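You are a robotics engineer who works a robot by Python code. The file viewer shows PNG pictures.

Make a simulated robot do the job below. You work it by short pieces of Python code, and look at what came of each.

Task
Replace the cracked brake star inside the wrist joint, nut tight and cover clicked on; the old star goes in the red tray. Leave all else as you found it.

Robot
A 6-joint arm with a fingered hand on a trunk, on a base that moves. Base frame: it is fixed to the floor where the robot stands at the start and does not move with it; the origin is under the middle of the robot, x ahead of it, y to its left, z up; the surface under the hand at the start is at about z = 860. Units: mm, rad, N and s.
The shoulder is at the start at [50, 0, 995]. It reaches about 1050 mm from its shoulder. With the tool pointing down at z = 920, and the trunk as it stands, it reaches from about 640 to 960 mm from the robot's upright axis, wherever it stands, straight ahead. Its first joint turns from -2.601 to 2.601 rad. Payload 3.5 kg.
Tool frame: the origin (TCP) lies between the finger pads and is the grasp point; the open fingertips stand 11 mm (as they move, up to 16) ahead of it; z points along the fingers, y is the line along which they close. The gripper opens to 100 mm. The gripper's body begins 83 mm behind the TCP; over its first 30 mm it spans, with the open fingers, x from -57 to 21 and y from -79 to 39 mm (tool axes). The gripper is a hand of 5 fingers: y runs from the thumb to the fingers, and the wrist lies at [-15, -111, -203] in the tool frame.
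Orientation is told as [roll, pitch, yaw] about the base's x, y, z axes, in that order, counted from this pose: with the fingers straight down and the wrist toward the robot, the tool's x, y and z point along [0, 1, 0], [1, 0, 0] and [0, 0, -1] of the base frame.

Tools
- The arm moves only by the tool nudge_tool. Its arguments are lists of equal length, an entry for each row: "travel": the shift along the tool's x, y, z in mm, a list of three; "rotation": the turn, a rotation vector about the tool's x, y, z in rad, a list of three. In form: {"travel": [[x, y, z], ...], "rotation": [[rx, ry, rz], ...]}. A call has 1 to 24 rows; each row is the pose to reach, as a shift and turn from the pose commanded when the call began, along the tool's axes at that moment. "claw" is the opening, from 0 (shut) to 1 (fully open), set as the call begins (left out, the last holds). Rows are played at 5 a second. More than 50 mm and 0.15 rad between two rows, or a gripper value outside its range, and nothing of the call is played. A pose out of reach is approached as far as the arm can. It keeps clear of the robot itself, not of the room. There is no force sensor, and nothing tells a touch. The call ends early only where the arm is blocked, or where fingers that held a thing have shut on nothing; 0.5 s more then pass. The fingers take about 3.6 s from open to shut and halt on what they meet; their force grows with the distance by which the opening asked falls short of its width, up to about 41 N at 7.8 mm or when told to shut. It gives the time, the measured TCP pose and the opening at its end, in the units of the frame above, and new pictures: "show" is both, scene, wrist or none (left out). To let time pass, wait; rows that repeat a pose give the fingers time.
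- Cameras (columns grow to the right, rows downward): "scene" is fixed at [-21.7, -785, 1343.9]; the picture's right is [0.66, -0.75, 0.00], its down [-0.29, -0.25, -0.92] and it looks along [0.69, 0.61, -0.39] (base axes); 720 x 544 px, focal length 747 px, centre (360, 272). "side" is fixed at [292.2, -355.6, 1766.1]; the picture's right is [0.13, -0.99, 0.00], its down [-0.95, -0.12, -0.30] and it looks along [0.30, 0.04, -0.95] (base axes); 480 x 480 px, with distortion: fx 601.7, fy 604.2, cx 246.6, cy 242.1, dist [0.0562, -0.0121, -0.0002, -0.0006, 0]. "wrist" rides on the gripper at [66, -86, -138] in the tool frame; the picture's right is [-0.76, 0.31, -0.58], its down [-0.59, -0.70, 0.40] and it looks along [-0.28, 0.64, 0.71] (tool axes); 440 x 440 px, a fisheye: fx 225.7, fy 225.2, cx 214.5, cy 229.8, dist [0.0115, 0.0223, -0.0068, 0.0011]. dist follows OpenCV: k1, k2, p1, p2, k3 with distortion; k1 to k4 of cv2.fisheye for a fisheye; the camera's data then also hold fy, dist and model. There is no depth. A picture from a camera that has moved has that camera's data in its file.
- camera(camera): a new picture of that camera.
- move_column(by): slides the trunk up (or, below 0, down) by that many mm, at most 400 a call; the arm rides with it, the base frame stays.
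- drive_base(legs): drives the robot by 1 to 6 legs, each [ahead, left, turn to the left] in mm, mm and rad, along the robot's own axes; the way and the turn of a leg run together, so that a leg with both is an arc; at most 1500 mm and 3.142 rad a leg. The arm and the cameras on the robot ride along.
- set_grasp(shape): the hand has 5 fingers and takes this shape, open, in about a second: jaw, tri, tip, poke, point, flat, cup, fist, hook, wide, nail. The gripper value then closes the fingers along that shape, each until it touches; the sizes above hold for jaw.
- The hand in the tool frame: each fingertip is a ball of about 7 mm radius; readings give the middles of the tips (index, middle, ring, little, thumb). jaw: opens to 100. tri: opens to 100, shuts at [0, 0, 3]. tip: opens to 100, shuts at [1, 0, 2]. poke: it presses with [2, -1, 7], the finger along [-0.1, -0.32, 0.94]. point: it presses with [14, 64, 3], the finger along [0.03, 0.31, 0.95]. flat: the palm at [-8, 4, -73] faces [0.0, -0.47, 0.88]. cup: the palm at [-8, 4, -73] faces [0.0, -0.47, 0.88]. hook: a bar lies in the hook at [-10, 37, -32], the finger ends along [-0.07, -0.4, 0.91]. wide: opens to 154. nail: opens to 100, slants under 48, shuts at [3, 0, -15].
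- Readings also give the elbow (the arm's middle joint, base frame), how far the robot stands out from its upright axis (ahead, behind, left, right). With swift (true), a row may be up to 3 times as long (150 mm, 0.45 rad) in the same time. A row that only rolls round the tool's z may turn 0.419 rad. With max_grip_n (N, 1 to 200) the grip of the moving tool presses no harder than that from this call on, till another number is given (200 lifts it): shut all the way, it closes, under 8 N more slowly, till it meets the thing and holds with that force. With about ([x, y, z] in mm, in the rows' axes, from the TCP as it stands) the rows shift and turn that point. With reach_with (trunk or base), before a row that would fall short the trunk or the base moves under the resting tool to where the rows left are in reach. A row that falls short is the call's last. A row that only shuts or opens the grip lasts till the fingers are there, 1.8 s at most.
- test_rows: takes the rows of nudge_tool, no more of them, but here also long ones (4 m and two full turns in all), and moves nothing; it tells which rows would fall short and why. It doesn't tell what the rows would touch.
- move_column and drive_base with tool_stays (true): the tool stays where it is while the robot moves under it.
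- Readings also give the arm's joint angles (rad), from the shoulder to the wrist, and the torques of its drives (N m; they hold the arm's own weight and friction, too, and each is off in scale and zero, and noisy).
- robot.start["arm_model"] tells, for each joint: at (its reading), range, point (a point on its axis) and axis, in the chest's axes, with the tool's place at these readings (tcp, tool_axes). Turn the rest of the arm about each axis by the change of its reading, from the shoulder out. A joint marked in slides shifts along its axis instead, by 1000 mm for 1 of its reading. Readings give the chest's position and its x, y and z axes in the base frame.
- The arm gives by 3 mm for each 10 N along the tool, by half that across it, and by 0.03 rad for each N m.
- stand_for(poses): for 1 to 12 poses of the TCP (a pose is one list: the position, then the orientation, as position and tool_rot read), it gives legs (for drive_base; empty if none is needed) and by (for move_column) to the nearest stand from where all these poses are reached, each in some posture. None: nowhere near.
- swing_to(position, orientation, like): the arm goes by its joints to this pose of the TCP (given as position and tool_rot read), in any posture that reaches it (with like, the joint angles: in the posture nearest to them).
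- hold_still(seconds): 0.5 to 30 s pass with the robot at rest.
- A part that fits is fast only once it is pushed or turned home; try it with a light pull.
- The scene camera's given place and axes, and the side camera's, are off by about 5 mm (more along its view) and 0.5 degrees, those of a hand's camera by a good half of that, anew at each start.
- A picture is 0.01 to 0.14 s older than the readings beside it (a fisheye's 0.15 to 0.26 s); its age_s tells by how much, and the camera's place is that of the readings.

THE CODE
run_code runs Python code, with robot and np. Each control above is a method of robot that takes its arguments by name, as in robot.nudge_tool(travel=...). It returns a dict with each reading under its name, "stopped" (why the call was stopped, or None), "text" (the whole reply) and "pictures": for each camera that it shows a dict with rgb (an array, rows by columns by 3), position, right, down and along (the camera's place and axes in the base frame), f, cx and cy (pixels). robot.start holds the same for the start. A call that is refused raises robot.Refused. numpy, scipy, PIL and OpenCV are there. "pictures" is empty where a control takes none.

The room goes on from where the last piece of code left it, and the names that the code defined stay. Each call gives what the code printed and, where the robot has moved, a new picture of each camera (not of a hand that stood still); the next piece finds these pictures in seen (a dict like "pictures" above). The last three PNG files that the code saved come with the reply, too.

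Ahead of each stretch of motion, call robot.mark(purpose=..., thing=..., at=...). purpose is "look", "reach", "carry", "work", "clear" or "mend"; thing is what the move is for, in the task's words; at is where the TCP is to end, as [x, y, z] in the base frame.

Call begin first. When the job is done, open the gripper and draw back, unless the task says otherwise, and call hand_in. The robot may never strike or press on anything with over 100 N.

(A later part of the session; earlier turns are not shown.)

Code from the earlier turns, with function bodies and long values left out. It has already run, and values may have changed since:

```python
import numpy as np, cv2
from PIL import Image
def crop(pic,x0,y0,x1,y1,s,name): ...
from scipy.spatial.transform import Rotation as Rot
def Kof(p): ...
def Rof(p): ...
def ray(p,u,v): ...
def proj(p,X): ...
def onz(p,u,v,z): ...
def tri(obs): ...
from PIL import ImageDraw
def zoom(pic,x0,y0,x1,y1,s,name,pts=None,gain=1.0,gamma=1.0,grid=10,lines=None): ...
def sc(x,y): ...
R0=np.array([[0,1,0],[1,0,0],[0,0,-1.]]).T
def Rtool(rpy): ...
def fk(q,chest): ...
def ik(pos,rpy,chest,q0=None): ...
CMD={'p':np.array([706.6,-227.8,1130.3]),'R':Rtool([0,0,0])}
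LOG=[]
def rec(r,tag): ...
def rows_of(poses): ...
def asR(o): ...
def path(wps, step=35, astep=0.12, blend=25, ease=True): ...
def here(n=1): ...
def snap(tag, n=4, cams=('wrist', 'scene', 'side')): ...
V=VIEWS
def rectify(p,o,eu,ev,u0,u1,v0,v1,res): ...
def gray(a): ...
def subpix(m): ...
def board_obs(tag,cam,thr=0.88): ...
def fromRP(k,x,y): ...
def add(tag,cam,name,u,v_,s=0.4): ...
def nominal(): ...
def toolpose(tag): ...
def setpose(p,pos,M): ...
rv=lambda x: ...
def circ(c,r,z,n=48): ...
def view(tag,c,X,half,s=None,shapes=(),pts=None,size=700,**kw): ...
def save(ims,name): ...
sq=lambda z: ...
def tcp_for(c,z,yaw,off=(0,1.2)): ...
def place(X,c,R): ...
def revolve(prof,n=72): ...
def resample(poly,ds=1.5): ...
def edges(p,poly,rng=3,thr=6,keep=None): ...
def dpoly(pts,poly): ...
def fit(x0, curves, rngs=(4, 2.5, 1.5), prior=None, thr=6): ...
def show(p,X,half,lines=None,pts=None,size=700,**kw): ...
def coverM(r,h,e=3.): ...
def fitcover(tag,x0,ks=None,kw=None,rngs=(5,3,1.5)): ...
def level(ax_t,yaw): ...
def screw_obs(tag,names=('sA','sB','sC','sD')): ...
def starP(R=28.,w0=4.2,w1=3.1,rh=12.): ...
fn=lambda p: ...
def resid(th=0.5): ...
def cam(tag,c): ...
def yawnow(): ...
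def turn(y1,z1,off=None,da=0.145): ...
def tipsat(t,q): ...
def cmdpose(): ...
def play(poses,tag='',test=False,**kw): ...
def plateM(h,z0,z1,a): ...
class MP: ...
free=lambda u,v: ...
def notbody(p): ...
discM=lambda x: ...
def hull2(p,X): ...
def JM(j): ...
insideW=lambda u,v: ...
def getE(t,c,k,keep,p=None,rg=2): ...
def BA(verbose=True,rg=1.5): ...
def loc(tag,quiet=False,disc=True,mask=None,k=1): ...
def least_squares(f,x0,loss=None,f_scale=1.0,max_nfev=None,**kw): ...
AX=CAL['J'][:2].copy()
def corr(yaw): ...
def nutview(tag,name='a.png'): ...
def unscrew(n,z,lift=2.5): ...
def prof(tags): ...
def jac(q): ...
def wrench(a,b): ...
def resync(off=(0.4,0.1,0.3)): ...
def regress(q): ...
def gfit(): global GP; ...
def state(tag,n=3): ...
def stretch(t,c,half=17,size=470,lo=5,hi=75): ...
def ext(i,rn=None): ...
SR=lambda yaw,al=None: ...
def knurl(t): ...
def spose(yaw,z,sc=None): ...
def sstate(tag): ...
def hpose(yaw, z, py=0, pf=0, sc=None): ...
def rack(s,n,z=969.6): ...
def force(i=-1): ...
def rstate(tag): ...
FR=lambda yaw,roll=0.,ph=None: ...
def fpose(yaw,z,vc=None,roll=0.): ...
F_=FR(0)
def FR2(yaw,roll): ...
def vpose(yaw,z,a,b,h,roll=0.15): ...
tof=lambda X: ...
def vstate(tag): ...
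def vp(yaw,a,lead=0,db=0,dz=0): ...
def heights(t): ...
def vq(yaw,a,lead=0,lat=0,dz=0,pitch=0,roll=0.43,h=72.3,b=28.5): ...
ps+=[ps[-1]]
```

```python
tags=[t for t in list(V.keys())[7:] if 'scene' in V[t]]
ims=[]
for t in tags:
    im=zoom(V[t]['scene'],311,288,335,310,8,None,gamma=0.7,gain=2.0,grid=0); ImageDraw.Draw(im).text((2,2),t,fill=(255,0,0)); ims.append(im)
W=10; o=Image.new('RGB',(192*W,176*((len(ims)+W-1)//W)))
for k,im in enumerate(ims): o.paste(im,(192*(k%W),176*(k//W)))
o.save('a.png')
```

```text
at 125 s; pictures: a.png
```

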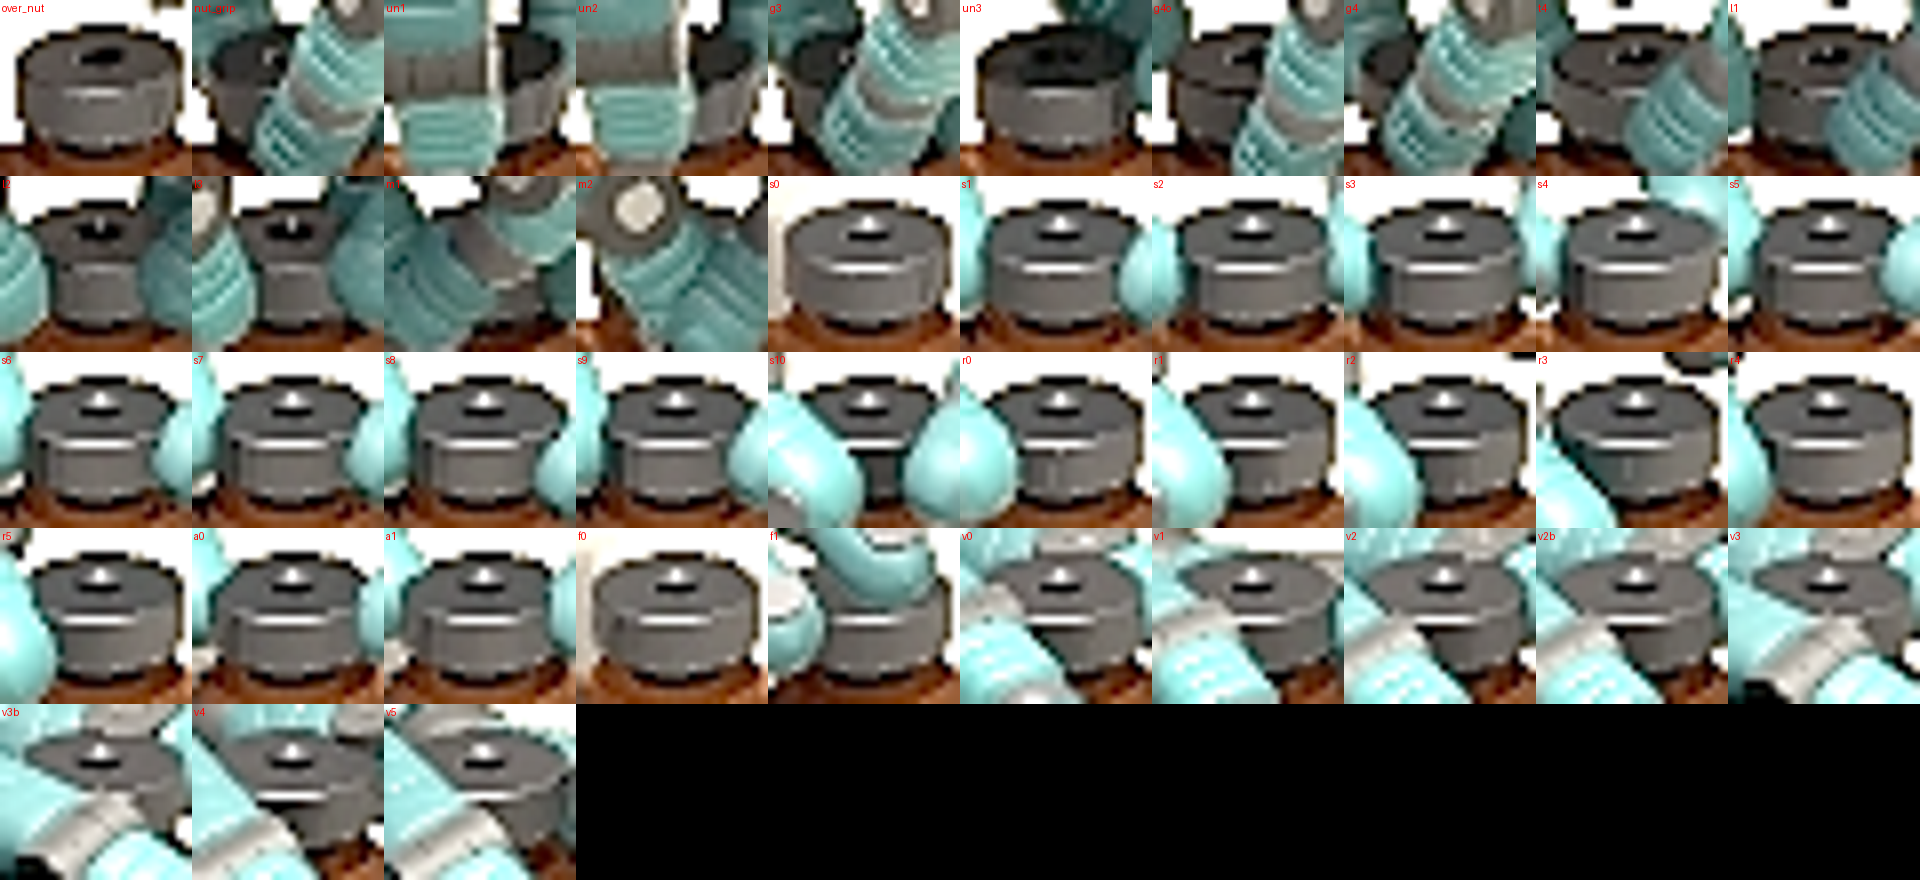

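```python
snap('v5b',n=10)
print(robot.start['arm_model'])
save([zoom(V['v5b']['scene'],255,265,365,365,9,None,gamma=0.7,grid=5),zoom(V['v5b']['side'],125,190,225,290,9,None,gamma=0.7,grid=5)],'a.png')
save([zoom(V['v5b']['wrist'],170,140,330,270,9,None,gamma=0.6)],'b.png')
```

```text
{'at': [0.41818, 2.08462, 0.0, 0.20577, 0.24766, -1.4844, -0.36285], 'range': [[-2.56563, 2.56563], [0.66323, 2.40855], [0.0, 0.0], [0.0, 0.33161], [-2.86234, 2.86234], [-2.00713, 2.00713], [-3.00197, 3.00197]], 'point': [[50.5, -0.1, -129.7], [50.6, -0.1, 0.3], [337.2, -127.4, 177.0], [517.0, -207.3, 287.9], [517.0, -207.3, 287.9], [596.6, -242.7, 337.0], [635.7, -242.7, 285.1]], 'axis': [[-0.0006, 0.0001, -1.0], [-0.4061, -0.9138, 0.0001], [0.0, 0.0, 0.0], [0.7961, -0.3537, 0.491], [0.7961, -0.3537, 0.491], [-0.2837, -0.9349, -0.2134], [0.6012, -0.0001, -0.7991]], 'slides': [False, False, False, True, False, False, False], 'tcp': [707.7, -227.7, 134.0], 'tool_axes': [[0.0001, 1.0, 0.0], [1.0, -0.0001, -0.0007], [-0.0007, 0.0, -1.0]]}
at 125 s; pictures: a.png, b.png
```

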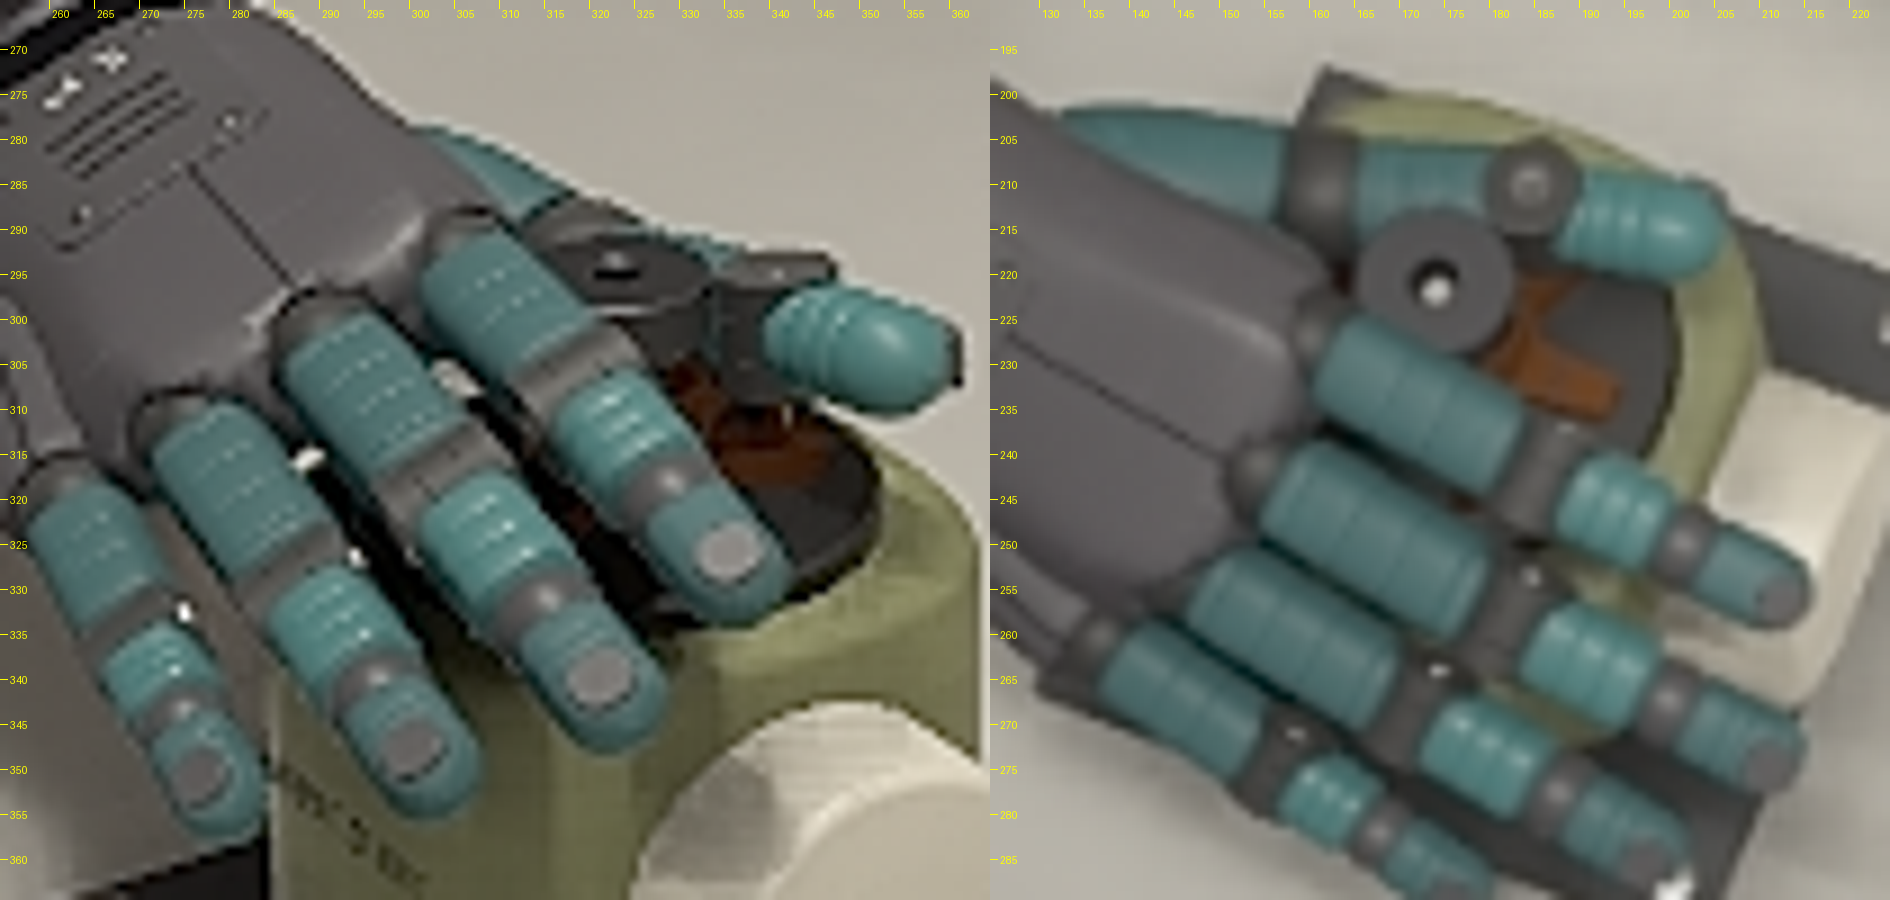

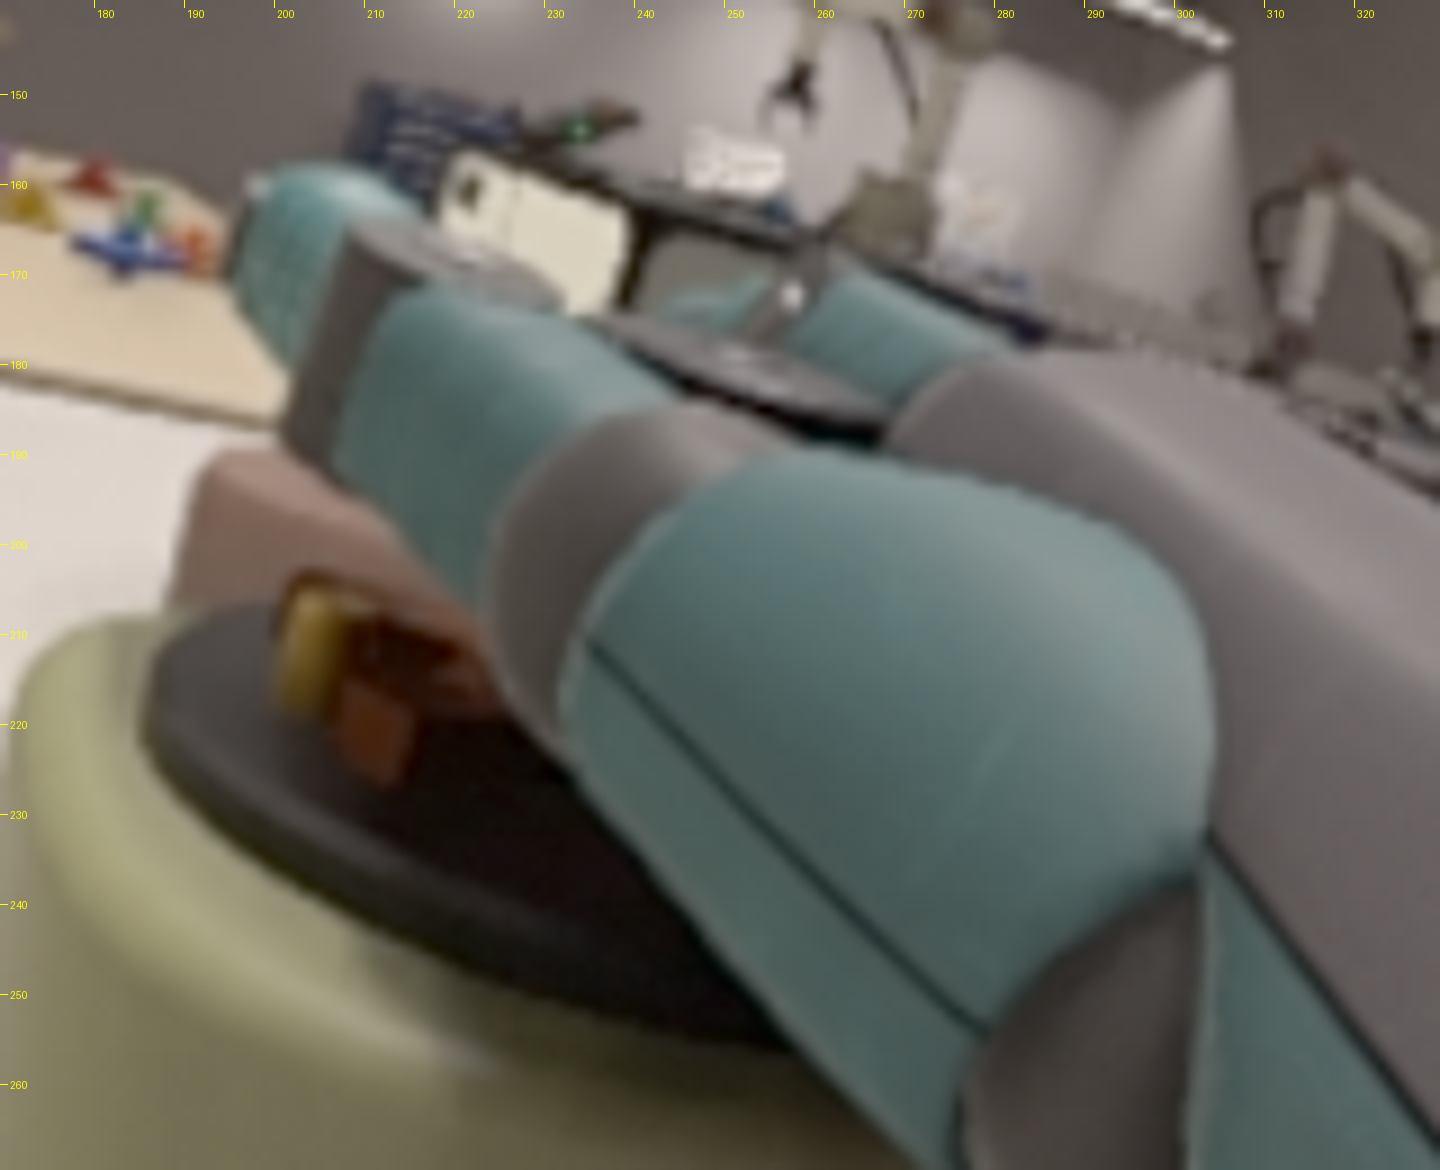

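```python
t='v5b'; sc,sd,wr=cam(t,'scene'),cam(t,'side'),cam(t,'wrist'); p,R=toolpose(t)
J={'iMCP':[(sc,307.5,294.5),(sd,163.5,229)],'iPIP':[(sc,318,306.5),(sd,185.3,243)],'iDIP':[(sc,327.5,319),(sd,201,250.5)],'iTIP':[(sc,335,328),(sd,211,254.5)],
'mMCP':[(sc,290.5,302.5),(sd,155.5,243)],'mPIP':[(sc,303,317.5),(sd,181.5,258)],'mTIP':[(sc,322,342),(sd,210,272.5)],
'rMCP':[(sc,274.5,313.5),(sd,147,255.5)],'rPIP':[(sc,285.5,328.5),(sd,171,269)],'lMCP':[(sc,262,320),(sd,137.5,261.5)],'lPIP':[(sc,270,334),(sd,156,274)],
'tIPtop':[(sc,341,294.5),(sd,184.6,210.3),(wr,220,169.5)],'tTIP':[(sc,353,303.5),(sd,201,215.3),(wr,205,168)],'tMCP':[(sd,161.5,212),(wr,244,205)]}
for k,o in J.items():
    X,e=tri(o); print(k,X.round(1),'r %.1f'%np.linalg.norm(X[:2]-AX),e,'abh',(F_@R.T@(X-p)).round(1))
print((np.array(V[t]['r']['fingertips'])@F_.T).round(1))
print(np.array([p+R@x for x in np.array(V[t]['r']['fingertips'])]).round(1))
print(V[t]['wrist']['position'],V['v5']['wrist']['position'], cmdpose()[0])
```

```text
iMCP [ 552.  -207.5  975.5] r 18.6 [0.1, 0.1] abh [-4.8 11.5 83.5]
iPIP [ 535.6 -240.7  976.1] r 37.2 [0.1, 0.1] abh [32.2 10.6 82.1]
iDIP [ 529.  -262.5  970. ] r 56.8 [0.5, 0.5] abh [54.3 10.6 73.7]
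iTIP [ 526.6 -276.4  964.4] r 69.3 [0.6, 0.6] abh [67.4 11.3 66.2]
mMCP [ 532.4 -198.7  969.2] r 39.6 [0.0, 0.0] abh [ -4.5 -10.6  87.2]
mPIP [ 515.4 -237.4  968.6] r 53.8 [0.5, 0.5] abh [ 37.6 -10.4  83.7]
mTIP [ 503.3 -278.2  956.7] r 86.0 [0.3, 0.3] abh [ 78.8 -10.5  67.6]
rMCP [ 516.5 -187.7  957. ] r 58.9 [0.1, 0.1] abh [ -8.2 -33.   84.9]
rPIP [ 501.4 -223.3  955.3] r 64.9 [0.8, 0.8] abh [ 30.3 -33.   80.4]
lMCP [ 508.9 -173.7  946.7] r 73.2 [0.2, 0.2] abh [-18.  -48.9  81.9]
lPIP [ 495.3 -202.1  943.1] r 72.9 [0.0, 0.0] abh [ 13.2 -51.1  76.9]
tIPtop [ 583.4 -232.4  973.6] r 21.5 [1.1, 0.6, 0.9] abh [ 3.6 45.5 64. ]
tTIP [ 581.  -255.4  969.6] r 38.8 [1.4, 0.5, 1.9] abh [25.1 50.3 55.7]
tMCP [ 581.9 -198.5  962.3] r 26.2 [1.1, 1.1] abh [-26.8  26.8  62.7]
[[ 68.2  12.4  65.6]
 [ 79.9 -10.1  67.2]
 [ 69.6 -32.5  67.8]
 [ 46.4 -54.7  68.7]
 [ 22.5  50.   53.3]]
[[ 527.4 -277.7  964.4]
 [ 503.3 -279.5  956.6]
 [ 489.3 -261.8  946.6]
 [ 480.9 -232.6  936.2]
 [ 582.8 -253.5  967.1]]
[ 656.2 -106.3  989.3] [ 656.2 -106.3  989.3] [ 569.   -228.3   894.45]
at 125 s; pictures: scene, wrist, side
```

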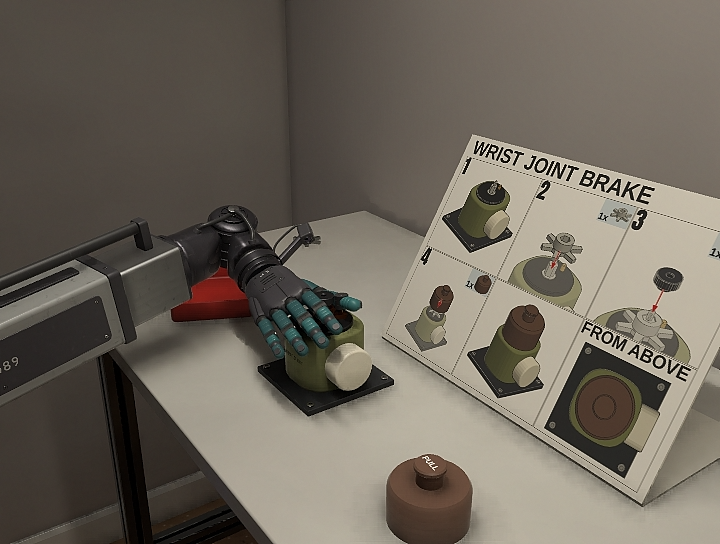

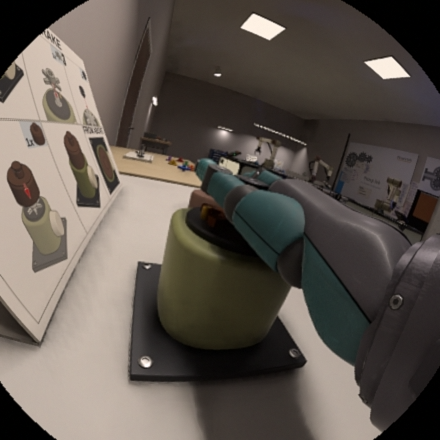

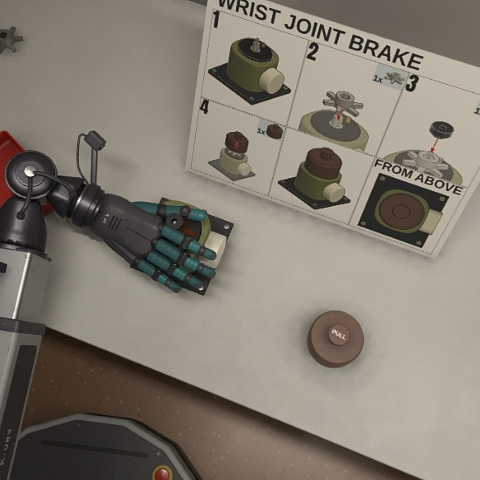

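```python
def rpyof(R): return Rot.from_matrix(R@R0.T).as_euler('xyz')
qnow=np.array(LOG[-1]['r']['joint angles'])
for name,args in (('V',(969.3,-2,26.8,72.3,0.48)),('B',(969.3,-25,-50,55,np.pi/2))):
  for back in (0,150):
    q=qnow.copy(); print(name,'back',back)
    for y in np.arange(-2.4,1.21,0.2):
        p,R=vpose(y,*args); q,ok=ik(p,rpyof(R),[-back,0,921],q)
        print('  %.1f'%y,q.round(2),ok)
```

```text
V back 0
  -2.4 [ 0.07  1.7   0.    0.14 -1.2  -2.12  2.18] False
  -2.2 [ 0.05  1.7   0.    0.1  -1.21 -1.96  2.1 ] True
  -2.0 [ 0.04  1.71  0.    0.06 -1.21 -1.79  2.03] True
  -1.8 [ 0.04  1.72  0.    0.02 -1.19 -1.61  1.94] True
  -1.6 [ 0.06  1.74  0.   -0.01 -1.15 -1.42  1.85] False
  -1.4 [ 0.1   1.75  0.   -0.05 -1.08 -1.21  1.73] False
  -1.2 [ 0.16  1.76  0.   -0.08 -0.95 -0.99  1.56] False
  -1.0 [ 0.25  1.78  0.   -0.1  -0.73 -0.79  1.31] False
  -0.8 [ 0.36  1.78  0.   -0.11 -0.37 -0.64  0.91] False
  -0.6 [ 0.47  1.78  0.   -0.11  0.13 -0.6   0.38] False
  -0.4 [ 0.57  1.77  0.   -0.1   0.57 -0.69 -0.09] False
  -0.2 [ 0.66  1.76  0.   -0.08  0.85 -0.87 -0.4 ] False
  0.0 [ 0.72  1.75  0.   -0.04  1.01 -1.07 -0.6 ] False
  0.2 [ 0.75  1.73  0.   -0.01  1.11 -1.26 -0.73] False
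  0.4 [ 0.77  1.72  0.    0.03  1.16 -1.45 -0.84] True
  0.6 [ 0.77  1.71  0.    0.07  1.19 -1.63 -0.92] True
  0.8 [ 0.75  1.7   0.    0.11  1.21 -1.8  -1.  ] True
  1.0 [ 0.73  1.69  0.    0.15  1.21 -1.96 -1.07] True
  1.2 [ 0.7   1.69  0.    0.18  1.19 -2.11 -1.14] False
V back 150
  -2.4 [ 0.06  1.67  0.    0.29 -1.18 -2.13  2.22] False
  -2.2 [ 0.04  1.68  0.    0.25 -1.2  -1.96  2.14] True
  -2.0 [ 0.03  1.68  0.    0.21 -1.2  -1.79  2.06] True
  -1.8 [ 0.03  1.69  0.    0.17 -1.19 -1.61  1.98] True
  -1.6 [ 0.04  1.7   0.    0.13 -1.16 -1.41  1.89] True
  -1.4 [ 0.07  1.7   0.    0.1  -1.1  -1.21  1.78] True
  -1.2 [ 0.12  1.71  0.    0.07 -1.   -1.    1.64] True
  -1.0 [ 0.18  1.72  0.    0.04 -0.84 -0.8   1.43] True
  -0.8 [ 0.25  1.72  0.    0.03 -0.55 -0.63  1.11] True
  -0.6 [ 0.33  1.72  0.    0.03 -0.1  -0.54  0.63] True
  -0.4 [ 0.41  1.72  0.    0.03  0.38 -0.58  0.11] True
  -0.2 [ 0.48  1.72  0.    0.05  0.73 -0.71 -0.27] True
  0.0 [ 0.54  1.71  0.    0.08  0.94 -0.9  -0.51] True
  0.2 [ 0.58  1.7   0.    0.11  1.06 -1.1  -0.68] True
  0.4 [ 0.6   1.69  0.    0.15  1.13 -1.29 -0.79] True
  0.6 [ 0.61  1.69  0.    0.19  1.17 -1.48 -0.89] True
  0.8 [ 0.61  1.68  0.    0.23  1.19 -1.65 -0.97] True
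  1.0 [ 0.59  1.67  0.    0.26  1.2  -1.83 -1.04] True
  1.2 [ 0.57  1.67  0.    0.3   1.2  -1.99 -1.11] True
B back 0
  -2.4 [ 0.09  1.71  0.    0.12 -1.61 -1.87  3.  ] True
  -2.2 [ 0.07  1.72  0.    0.08 -1.59 -1.69  2.99] True
  -2.0 [ 0.07  1.73  0.    0.05 -1.56 -1.5   2.98] True
  -1.8 [ 0.08  1.74  0.    0.01 -1.52 -1.29  2.97] True
  -1.6 [ 0.11  1.75  0.   -0.02 -1.47 -1.07  2.93] False
  -1.4 [ 0.16  1.77  0.   -0.05 -1.39 -0.83  2.88] False
  -1.2 [ 0.22  1.78  0.   -0.07 -1.24 -0.58  2.76] False
  -1.0 [ 0.31  1.79  0.   -0.09 -0.89 -0.33  2.43] False
  -0.8 [ 0.4   1.79  0.   -0.09  0.18 -0.22  1.4 ] False
  -0.6 [ 0.5   1.79  0.   -0.09  1.02 -0.39  0.58] False
  -0.4 [ 0.58  1.78  0.   -0.07  1.29 -0.65  0.35] False
  -0.2 [ 0.65  1.77  0.   -0.05  1.41 -0.9   0.25] False
  0.0 [ 0.7   1.75  0.   -0.02  1.49 -1.14  0.2 ] False
  0.2 [ 0.73  1.74  0.    0.01  1.54 -1.36  0.17] True
  0.4 [ 0.74  1.73  0.    0.05  1.57 -1.57  0.16] True
  0.6 [ 0.73  1.72  0.    0.09  1.6  -1.76  0.15] True
  0.8 [ 0.72  1.71  0.    0.12  1.63 -1.95  0.15] True
  1.0 [ 0.69  1.7   0.    0.15  1.65 -2.12  0.15] False
  1.2 [ 0.66  1.7   0.    0.18  1.68 -2.29  0.17] False
B back 150
  -2.4 [ 0.07  1.68  0.    0.27 -1.61 -1.89  3.02] False
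  -2.2 [ 0.06  1.69  0.    0.23 -1.59 -1.71  3.02] False
  -2.0 [ 0.05  1.69  0.    0.2  -1.56 -1.51  3.02] False
  -1.8 [ 0.06  1.7   0.    0.16 -1.54 -1.31  3.01] False
  -1.6 [ 0.08  1.71  0.    0.13 -1.5  -1.09  2.99] True
  -1.4 [ 0.11  1.72  0.    0.1  -1.44 -0.86  2.95] True
  -1.2 [ 0.16  1.72  0.    0.07 -1.36 -0.62  2.88] True
  -1.0 [ 0.22  1.73  0.    0.05 -1.16 -0.38  2.7 ] True
  -0.8 [ 0.29  1.73  0.    0.04 -0.44 -0.18  2.01] True
  -0.6 [ 0.36  1.73  0.    0.05  0.9  -0.25  0.69] True
  -0.4 [ 0.43  1.73  0.    0.06  1.27 -0.49  0.34] True
  -0.2 [ 0.48  1.72  0.    0.08  1.4  -0.73  0.23] True
  0.0 [ 0.53  1.71  0.    0.1   1.47 -0.97  0.17] True
  0.2 [ 0.56  1.71  0.    0.13  1.52 -1.2   0.15] True
  0.4 [ 0.58  1.7   0.    0.17  1.55 -1.41  0.13] True
  0.6 [ 0.58  1.69  0.    0.2   1.58 -1.62  0.12] True
  0.8 [ 0.58  1.69  0.    0.24  1.6  -1.81  0.12] True
  1.0 [ 0.56  1.68  0.    0.27  1.62 -1.99  0.12] True
  1.2 [ 0.54  1.68  0.    0.31  1.64 -2.17  0.13] False
at 125 s; pictures: none, as the robot has not moved
```

```python
from scipy.ndimage import map_coordinates, gaussian_filter1d, gaussian_filter
def unwrap(t,c='wrist',half=80,z0=958,z1=976,dx=(0,0,0)):
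    p=cam(t,c); d=p['position'][:2]-AX; a0=np.arctan2(d[1],d[0]); an=a0+np.radians(np.arange(-half,half+0.1,1.0)); zs=np.arange(z1,z0,-0.25)
    X=np.array([[AX[0]+12*np.cos(a),AX[1]+12*np.sin(a),z] for z in zs for a in an])+dx; uv=proj(p,X)
    g=gray(V[t][c]['rgb']); return np.degrees(an),zs,map_coordinates(g,[uv[:,1],uv[:,0]],order=3).reshape(len(zs),len(an))
ims=[]
tags=['s0','s1','s2','s3','s4','s5','s6','s9','r0','r1','r4','r5','a0','a1','f0','f1']
for t in tags:
    an,zs,U=unwrap(t); H=U-gaussian_filter1d(U,6,axis=1)
    im=Image.fromarray(np.vstack([np.clip(U*3,0,255),np.clip(128+H*30,0,255)]).astype(np.uint8)).resize((460,280),Image.BICUBIC).convert('RGB'); ImageDraw.Draw(im).text((2,2),'%s %.0f'%(t,an[80]),fill=(255,0,0)); ims.append(im)
o=Image.new('RGB',(470*4,290*4))
for k,im in enumerate(ims): o.paste(im,(470*(k%4),290*(k//4)))
o.save('a.png')
```

```text
at 125 s; pictures: a.png
```

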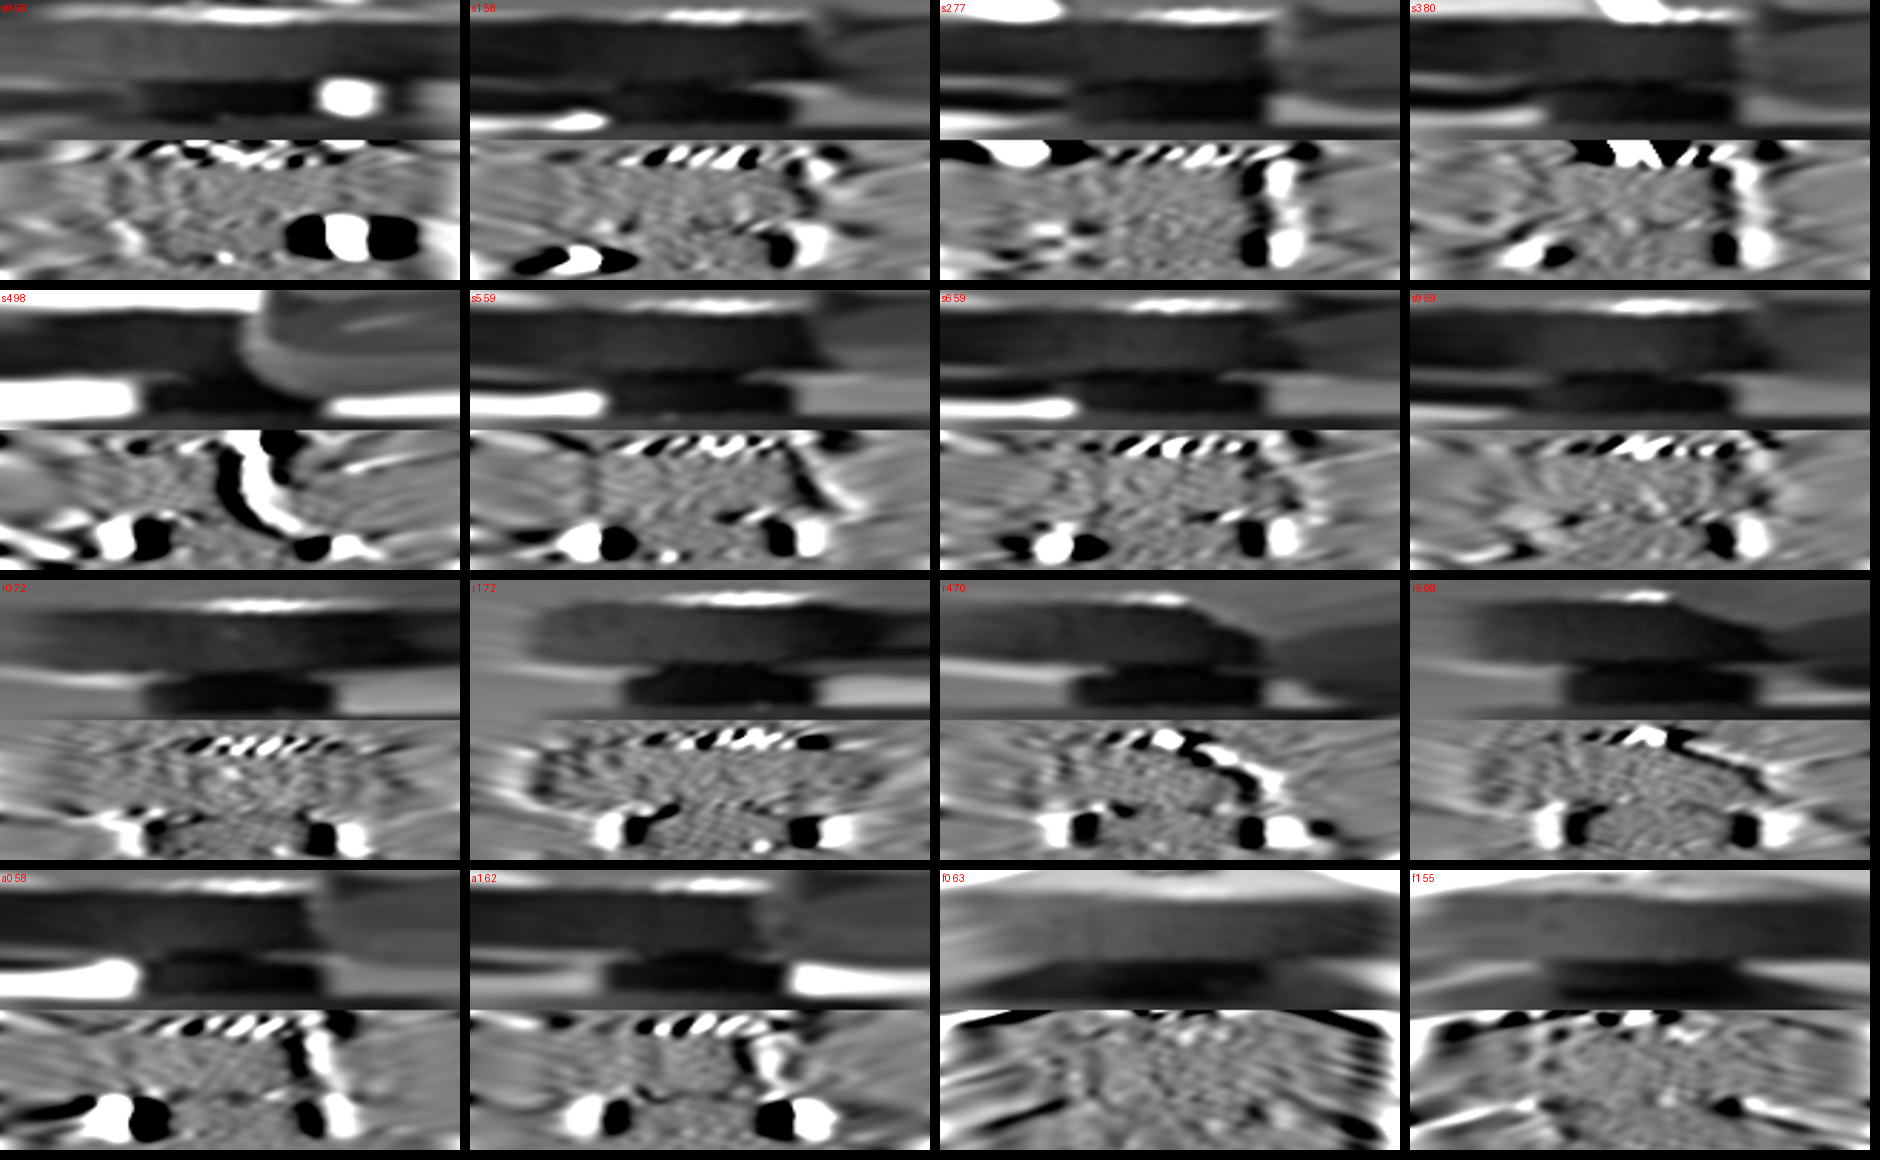

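```python
for bx,by in ((0,200),(0,240),(0,280),(-40,220)):
    ch=[bx,by,921]; q=qnow.copy(); oks=[]; sl=[]
    for y in np.arange(-2.6,0.01,0.1):
        p,R=vpose(y,969.3,-2,26.8,72.3,0.48); q,ok=ik(p,rpyof(R),ch,q); oks.append(int(ok)); sl.append(q[3])
    print((bx,by),''.join(map(str,oks)),'min slide %.3f'%min(sl))
    for nm,P,ys in (('star',[897,143,874],(-0.6,-0.3,0,0.3)),('tray',[625,80,890],(-1.2,-0.7,-0.3,0.3)),('cover',[450,-469,915],(-1.2,-0.7,-0.3)),('joint',[566,-219,972],(-2.4,-2,-1.5,-0.7,0,0.5))):
        s=''
        for y in ys:
            q,ok=ik(np.array(P,float),[0,0,y],ch); s+=' %.1f:%s sl%.2f q5 %.2f q6 %.2f q7 %.2f|'%(y,'ok' if ok else 'NO',q[3],q[4],q[5],q[6])
        print('  ',nm,s)
```

```text
(0, 200) 111111111111110000011111111 min slide -0.011
   star  -0.6:ok sl0.28 q5 -0.36 q6 -1.24 q7 0.62| -0.3:ok sl0.27 q5 -0.16 q6 -1.15 q7 0.27| 0.0:ok sl0.27 q5 0.06 q6 -1.14 q7 -0.11| 0.3:ok sl0.29 q5 0.28 q6 -1.19 q7 -0.46|
   tray  -1.2:ok sl0.07 q5 -0.58 q6 -1.59 q7 1.06| -0.7:ok sl0.03 q5 -0.34 q6 -1.36 q7 0.55| -0.3:ok sl0.02 q5 -0.05 q6 -1.27 q7 0.08| 0.3:ok sl0.05 q5 0.38 q6 -1.37 q7 -0.61|
   cover  -1.2:ok sl0.22 q5 -0.11 q6 -1.22 q7 0.18| -0.7:ok sl0.23 q5 0.25 q6 -1.26 q7 -0.41| -0.3:ok sl0.26 q5 0.48 q6 -1.40 q7 -0.83|
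   joint  -2.4:NO sl0.24 q5 -0.70 q6 -2.04 q7 1.59| -2.0:ok sl0.20 q5 -0.67 q6 -1.82 q7 1.27| -1.5:ok sl0.15 q5 -0.51 q6 -1.56 q7 0.83| -0.7:ok sl0.13 q5 0.00 q6 -1.36 q7 -0.01| 0.0:ok sl0.16 q5 0.46 q6 -1.51 q7 -0.74| 0.5:ok sl0.21 q5 0.64 q6 -1.74 q7 -1.17|
(0, 240) 111111111111111111111111111 min slide 0.015
   star  -0.6:ok sl0.28 q5 -0.33 q6 -1.22 q7 0.56| -0.3:ok sl0.28 q5 -0.13 q6 -1.14 q7 0.21| 0.0:ok sl0.28 q5 0.10 q6 -1.14 q7 -0.16| 0.3:ok sl0.29 q5 0.31 q6 -1.20 q7 -0.52|
   tray  -1.2:ok sl0.07 q5 -0.56 q6 -1.55 q7 1.00| -0.7:ok sl0.04 q5 -0.30 q6 -1.33 q7 0.48| -0.3:ok sl0.03 q5 -0.00 q6 -1.27 q7 0.00| 0.3:ok sl0.06 q5 0.41 q6 -1.39 q7 -0.68|
   cover  -1.2:ok sl0.25 q5 -0.09 q6 -1.20 q7 0.15| -0.7:ok sl0.26 q5 0.27 q6 -1.25 q7 -0.44| -0.3:ok sl0.29 q5 0.49 q6 -1.40 q7 -0.85|
   joint  -2.4:ok sl0.26 q5 -0.69 q6 -2.01 q7 1.56| -2.0:ok sl0.22 q5 -0.66 q6 -1.78 q7 1.23| -1.5:ok sl0.17 q5 -0.48 q6 -1.53 q7 0.79| -0.7:ok sl0.15 q5 0.04 q6 -1.34 q7 -0.06| 0.0:ok sl0.19 q5 0.48 q6 -1.51 q7 -0.78| 0.5:ok sl0.24 q5 0.65 q6 -1.75 q7 -1.21|
(0, 280) 111111111111111111111111111 min slide 0.042
   star  -0.6:ok sl0.29 q5 -0.31 q6 -1.20 q7 0.51| -0.3:ok sl0.28 q5 -0.09 q6 -1.14 q7 0.15| 0.0:ok sl0.29 q5 0.13 q6 -1.14 q7 -0.22| 0.3:ok sl0.30 q5 0.34 q6 -1.22 q7 -0.57|
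   tray  -1.2:ok sl0.08 q5 -0.53 q6 -1.51 q7 0.94| -0.7:ok sl0.05 q5 -0.25 q6 -1.31 q7 0.41| -0.3:ok sl0.05 q5 0.05 q6 -1.26 q7 -0.07| 0.3:ok sl0.08 q5 0.44 q6 -1.41 q7 -0.75|
   cover  -1.2:ok sl0.28 q5 -0.08 q6 -1.19 q7 0.12| -0.7:ok sl0.30 q5 0.28 q6 -1.24 q7 -0.46| -0.3:ok sl0.33 q5 0.50 q6 -1.40 q7 -0.88|
   joint  -2.4:ok sl0.28 q5 -0.69 q6 -1.97 q7 1.53| -2.0:ok sl0.24 q5 -0.64 q6 -1.75 q7 1.20| -1.5:ok sl0.20 q5 -0.46 q6 -1.49 q7 0.76| -0.7:ok sl0.18 q5 0.07 q6 -1.32 q7 -0.10| 0.0:ok sl0.22 q5 0.49 q6 -1.51 q7 -0.82| 0.5:ok sl0.27 q5 0.65 q6 -1.76 q7 -1.25|
(-40, 220) 111111111111111111111111111 min slide 0.033
   star  -0.6:ok sl0.32 q5 -0.35 q6 -1.22 q7 0.59| -0.3:ok sl0.31 q5 -0.15 q6 -1.14 q7 0.24| 0.0:ok sl0.32 q5 0.08 q6 -1.13 q7 -0.13| 0.3:ok sl0.33 q5 0.29 q6 -1.18 q7 -0.49|
   tray  -1.2:ok sl0.11 q5 -0.57 q6 -1.56 q7 1.04| -0.7:ok sl0.07 q5 -0.33 q6 -1.33 q7 0.54| -0.3:ok sl0.07 q5 -0.04 q6 -1.25 q7 0.06| 0.3:ok sl0.09 q5 0.38 q6 -1.35 q7 -0.63|
   cover  -1.2:ok sl0.25 q5 -0.13 q6 -1.21 q7 0.21| -0.7:ok sl0.26 q5 0.23 q6 -1.23 q7 -0.38| -0.3:ok sl0.29 q5 0.46 q6 -1.37 q7 -0.80|
   joint  -2.4:NO sl0.28 q5 -0.69 q6 -2.03 q7 1.61| -2.0:ok sl0.24 q5 -0.66 q6 -1.81 q7 1.28| -1.5:ok sl0.20 q5 -0.51 q6 -1.54 q7 0.85| -0.7:ok sl0.17 q5 -0.01 q6 -1.33 q7 0.01| 0.0:ok sl0.20 q5 0.45 q6 -1.48 q7 -0.73| 0.5:ok sl0.25 q5 0.63 q6 -1.71 q7 -1.17|
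at 125 s; pictures: none, as the robot has not moved
```

```python
w=[vq(-2.05,22,b=29,h=72,roll=0.45,dz=1.0),vq(-2.05,58,b=34,h=72,roll=0.42,dz=3.0)]
ps=path(w,step=18,blend=8)
robot.mark(purpose='mend',thing='nut',at=w[-1][0].tolist())
r=play(ps+[ps[-1]],'V out')
vstate('v6')
```

```text
65 V out t 126.5 stopped None 
  cmd [ 591.394 -167.247  892.994] [ 0.469 -0.445 -2.264] 
  pos [590.0, -167.5, 893.7] [0.478, -0.44, -2.276] d [-1.394 -0.253  0.706] w 93.4 
  tips [[13.8, 90.2, -24.8], [-10.1, 102.1, -21.6], [-32.5, 93.3, -27.0], [-54.7, 73.3, -38.7], [37.6, 56.7, -44.7]] 
  q [-0.058, 1.71, 0.0, 0.099, -1.199, -1.95, 2.042] tq [-2.84, 15.28, -0.93, 6.27, -0.89, 0.62, -0.15] chest [-1.8, 0.8, 921.7]
nut (a,b,h) [56.4 34.5 67.8] F (fwd,left,up) [-0.9  2.2 -0. ] tips [[67.9, 13.8, 64.4], [79.9, -10.1, 67.2], [29.0, 37.6, 66.1]]
65 V out dtau [-0.38 -0.28  2.46  0.03  0.57 -0.13] F(tool) [ 1.7 -0.8  0.4] M(base) [0.   0.06 0.28] M axis 0.17
v6
[[ 51  46  55  58  64  67  71  76  79  80  72  69  58  40   5 102 162 143 142 143 143 143]
 [ 40  39  48  51  57  58  64  68  71  74  75  69  59  64   0  35 187 154 145 143 143 143]
 [ 17  19  37  43  48  53  45  39  32  18  19  20  21  25  27  11  64 166 178 163 151 145]
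 [145   0   8   7   2  21  24  71  90  98 119 114 121 104  73  55  41  35  34  37  38  16]
 [ 44 111  35  17   2  14  18  22  22  23  34  27  28  31  32  35  38  40  62  18   0  75]]
at 126 s; pictures: scene, wrist, side, a.png
```

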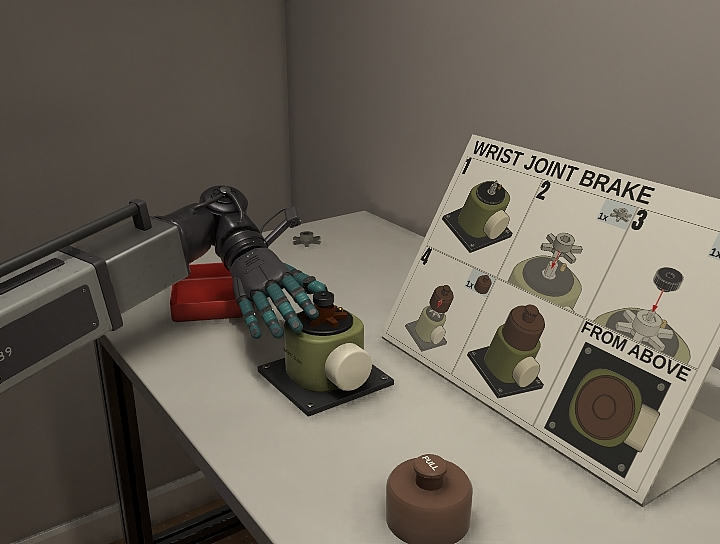

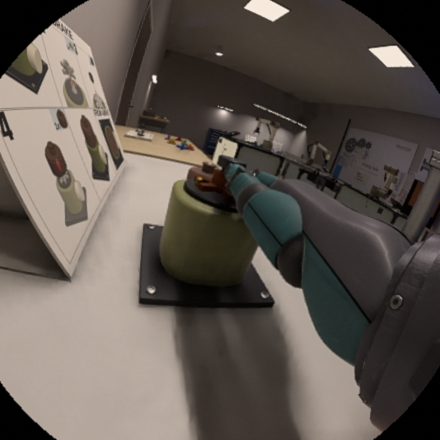

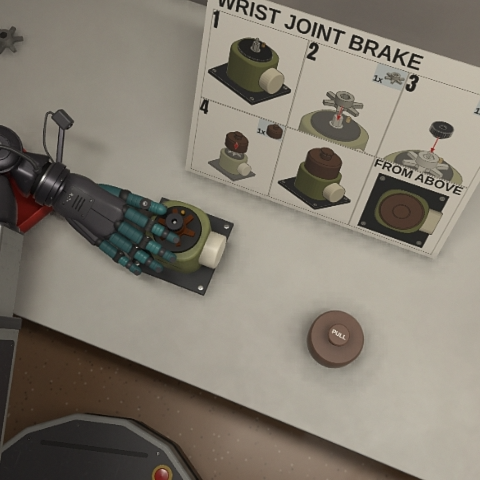

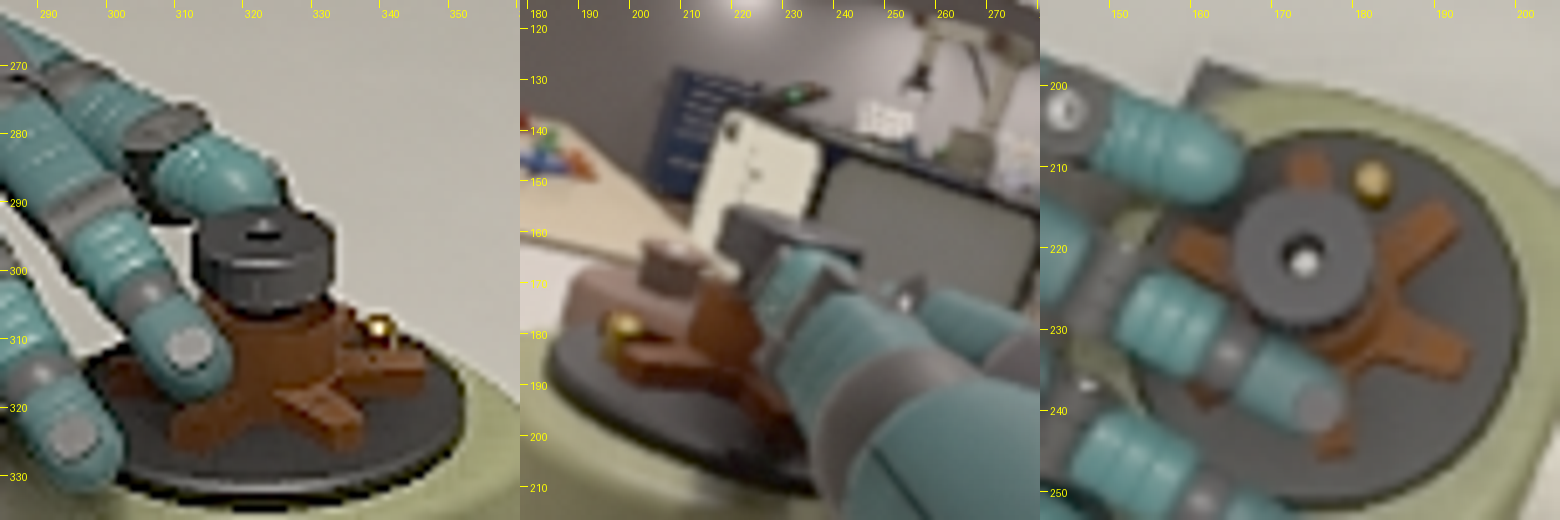

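```python
snap('v6',n=8)
robot.mark(purpose='reach',thing='nut',at=CMD['p'].tolist())
r=robot.drive_base(legs=[[0,240,0]],tool_stays=True); rec(r,'base left'); print(r['text'])
print('was',CMD['p']); resync(); vstate('v7')
```

```text
66 base left t 131.8 stopped None 
  cmd [ 591.394 -167.247  892.994] [ 0.469 -0.445 -2.264] 
  pos [592.7, -168.0, 891.8] [0.473, -0.439, -2.268] d [ 1.306 -0.753 -1.194] w 0.1 
  tips [[12.6, 92.1, -26.9], [-10.1, 102.1, -21.6], [-32.5, 93.3, -27.0], [-54.7, 73.3, -38.7], [39.7, 56.0, -44.9]] 
  q [0.347, 1.703, 0.0, 0.134, -1.171, -1.574, 1.892] tq [-3.36, 17.4, -0.28, 4.39, -1.13, 0.42, -0.05] chest [-1.4, 237.4, 922.1]
time: 131.8
position: [592.7, -168.0, 891.8]
tool_rot: [0.473, -0.439, -2.268]
grip_width: 0.1
shape: flat
fingertips: [[12.6, 92.1, -26.9], [-10.1, 102.1, -21.6], [-32.5, 93.3, -27.0], [-54.7, 73.3, -38.7], [39.7, 56.0, -44.9]]
joint angles: [0.347, 1.703, 0.0, 0.134, -1.171, -1.574, 1.892]
joint torques: [-3.36, 17.4, -0.28, 4.39, -1.13, 0.42, -0.05]
elbow: [533.2, 66.9, 988.9]
trunk travel left (down, up): [-416.0, 294.0]
robot x, y, heading: [0.6, 236.1, 0.006]
stands out: [708.0, 310.0, 310.0, 472.0]
chest position: [-1.4, 237.4, 922.1]
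chest axes: [[1.0, 0.0048, 0.0007], [-0.0048, 1.0, -0.0001], [-0.0007, 0.0001, 1.0]]
was [ 591.394 -167.247  892.994]
resync [ 592.5  -167.05  892.7 ] [ 0.473 -0.441 -2.266]
nut (a,b,h) [57.6 32.3 70.5] F (fwd,left,up) [-1.2  0.5  1. ] tips [[68.6, 12.6, 67.1], [79.9, -10.1, 67.2], [28.2, 39.7, 66.0]]
66 base left dtau [-0.88  0.42  0.78 -0.15  0.19 -0.03] F(tool) [ 0.8 -0.4 -1.5] M(base) [-0.01  0.03  0.1 ] M axis 0.08
v7
[[ 31  22  23  37  39  48  52  56  58  59  61  62  64  69  53  55  31   0  96 153 142 143]
 [ 24  41  32  24  19  35  42  46  50  53  53  54  49  48  47  42  83 107 171 147 143 143]
 [  0   5  23  31  30  17  30  32  31  26  23  23  23  23  23  23  80 164 184 162 151 144]
 [146   0   7   8   1  22  24  71  90  99 119 114 121 104  72  56  41  36  34  37  37  16]
 [ 42 147  46  15   3  15  16  22  22  23  34  27  28  31  33  35  38  40  62  18   0  22]]
at 132 s; pictures: scene, wrist, side, a.png
```

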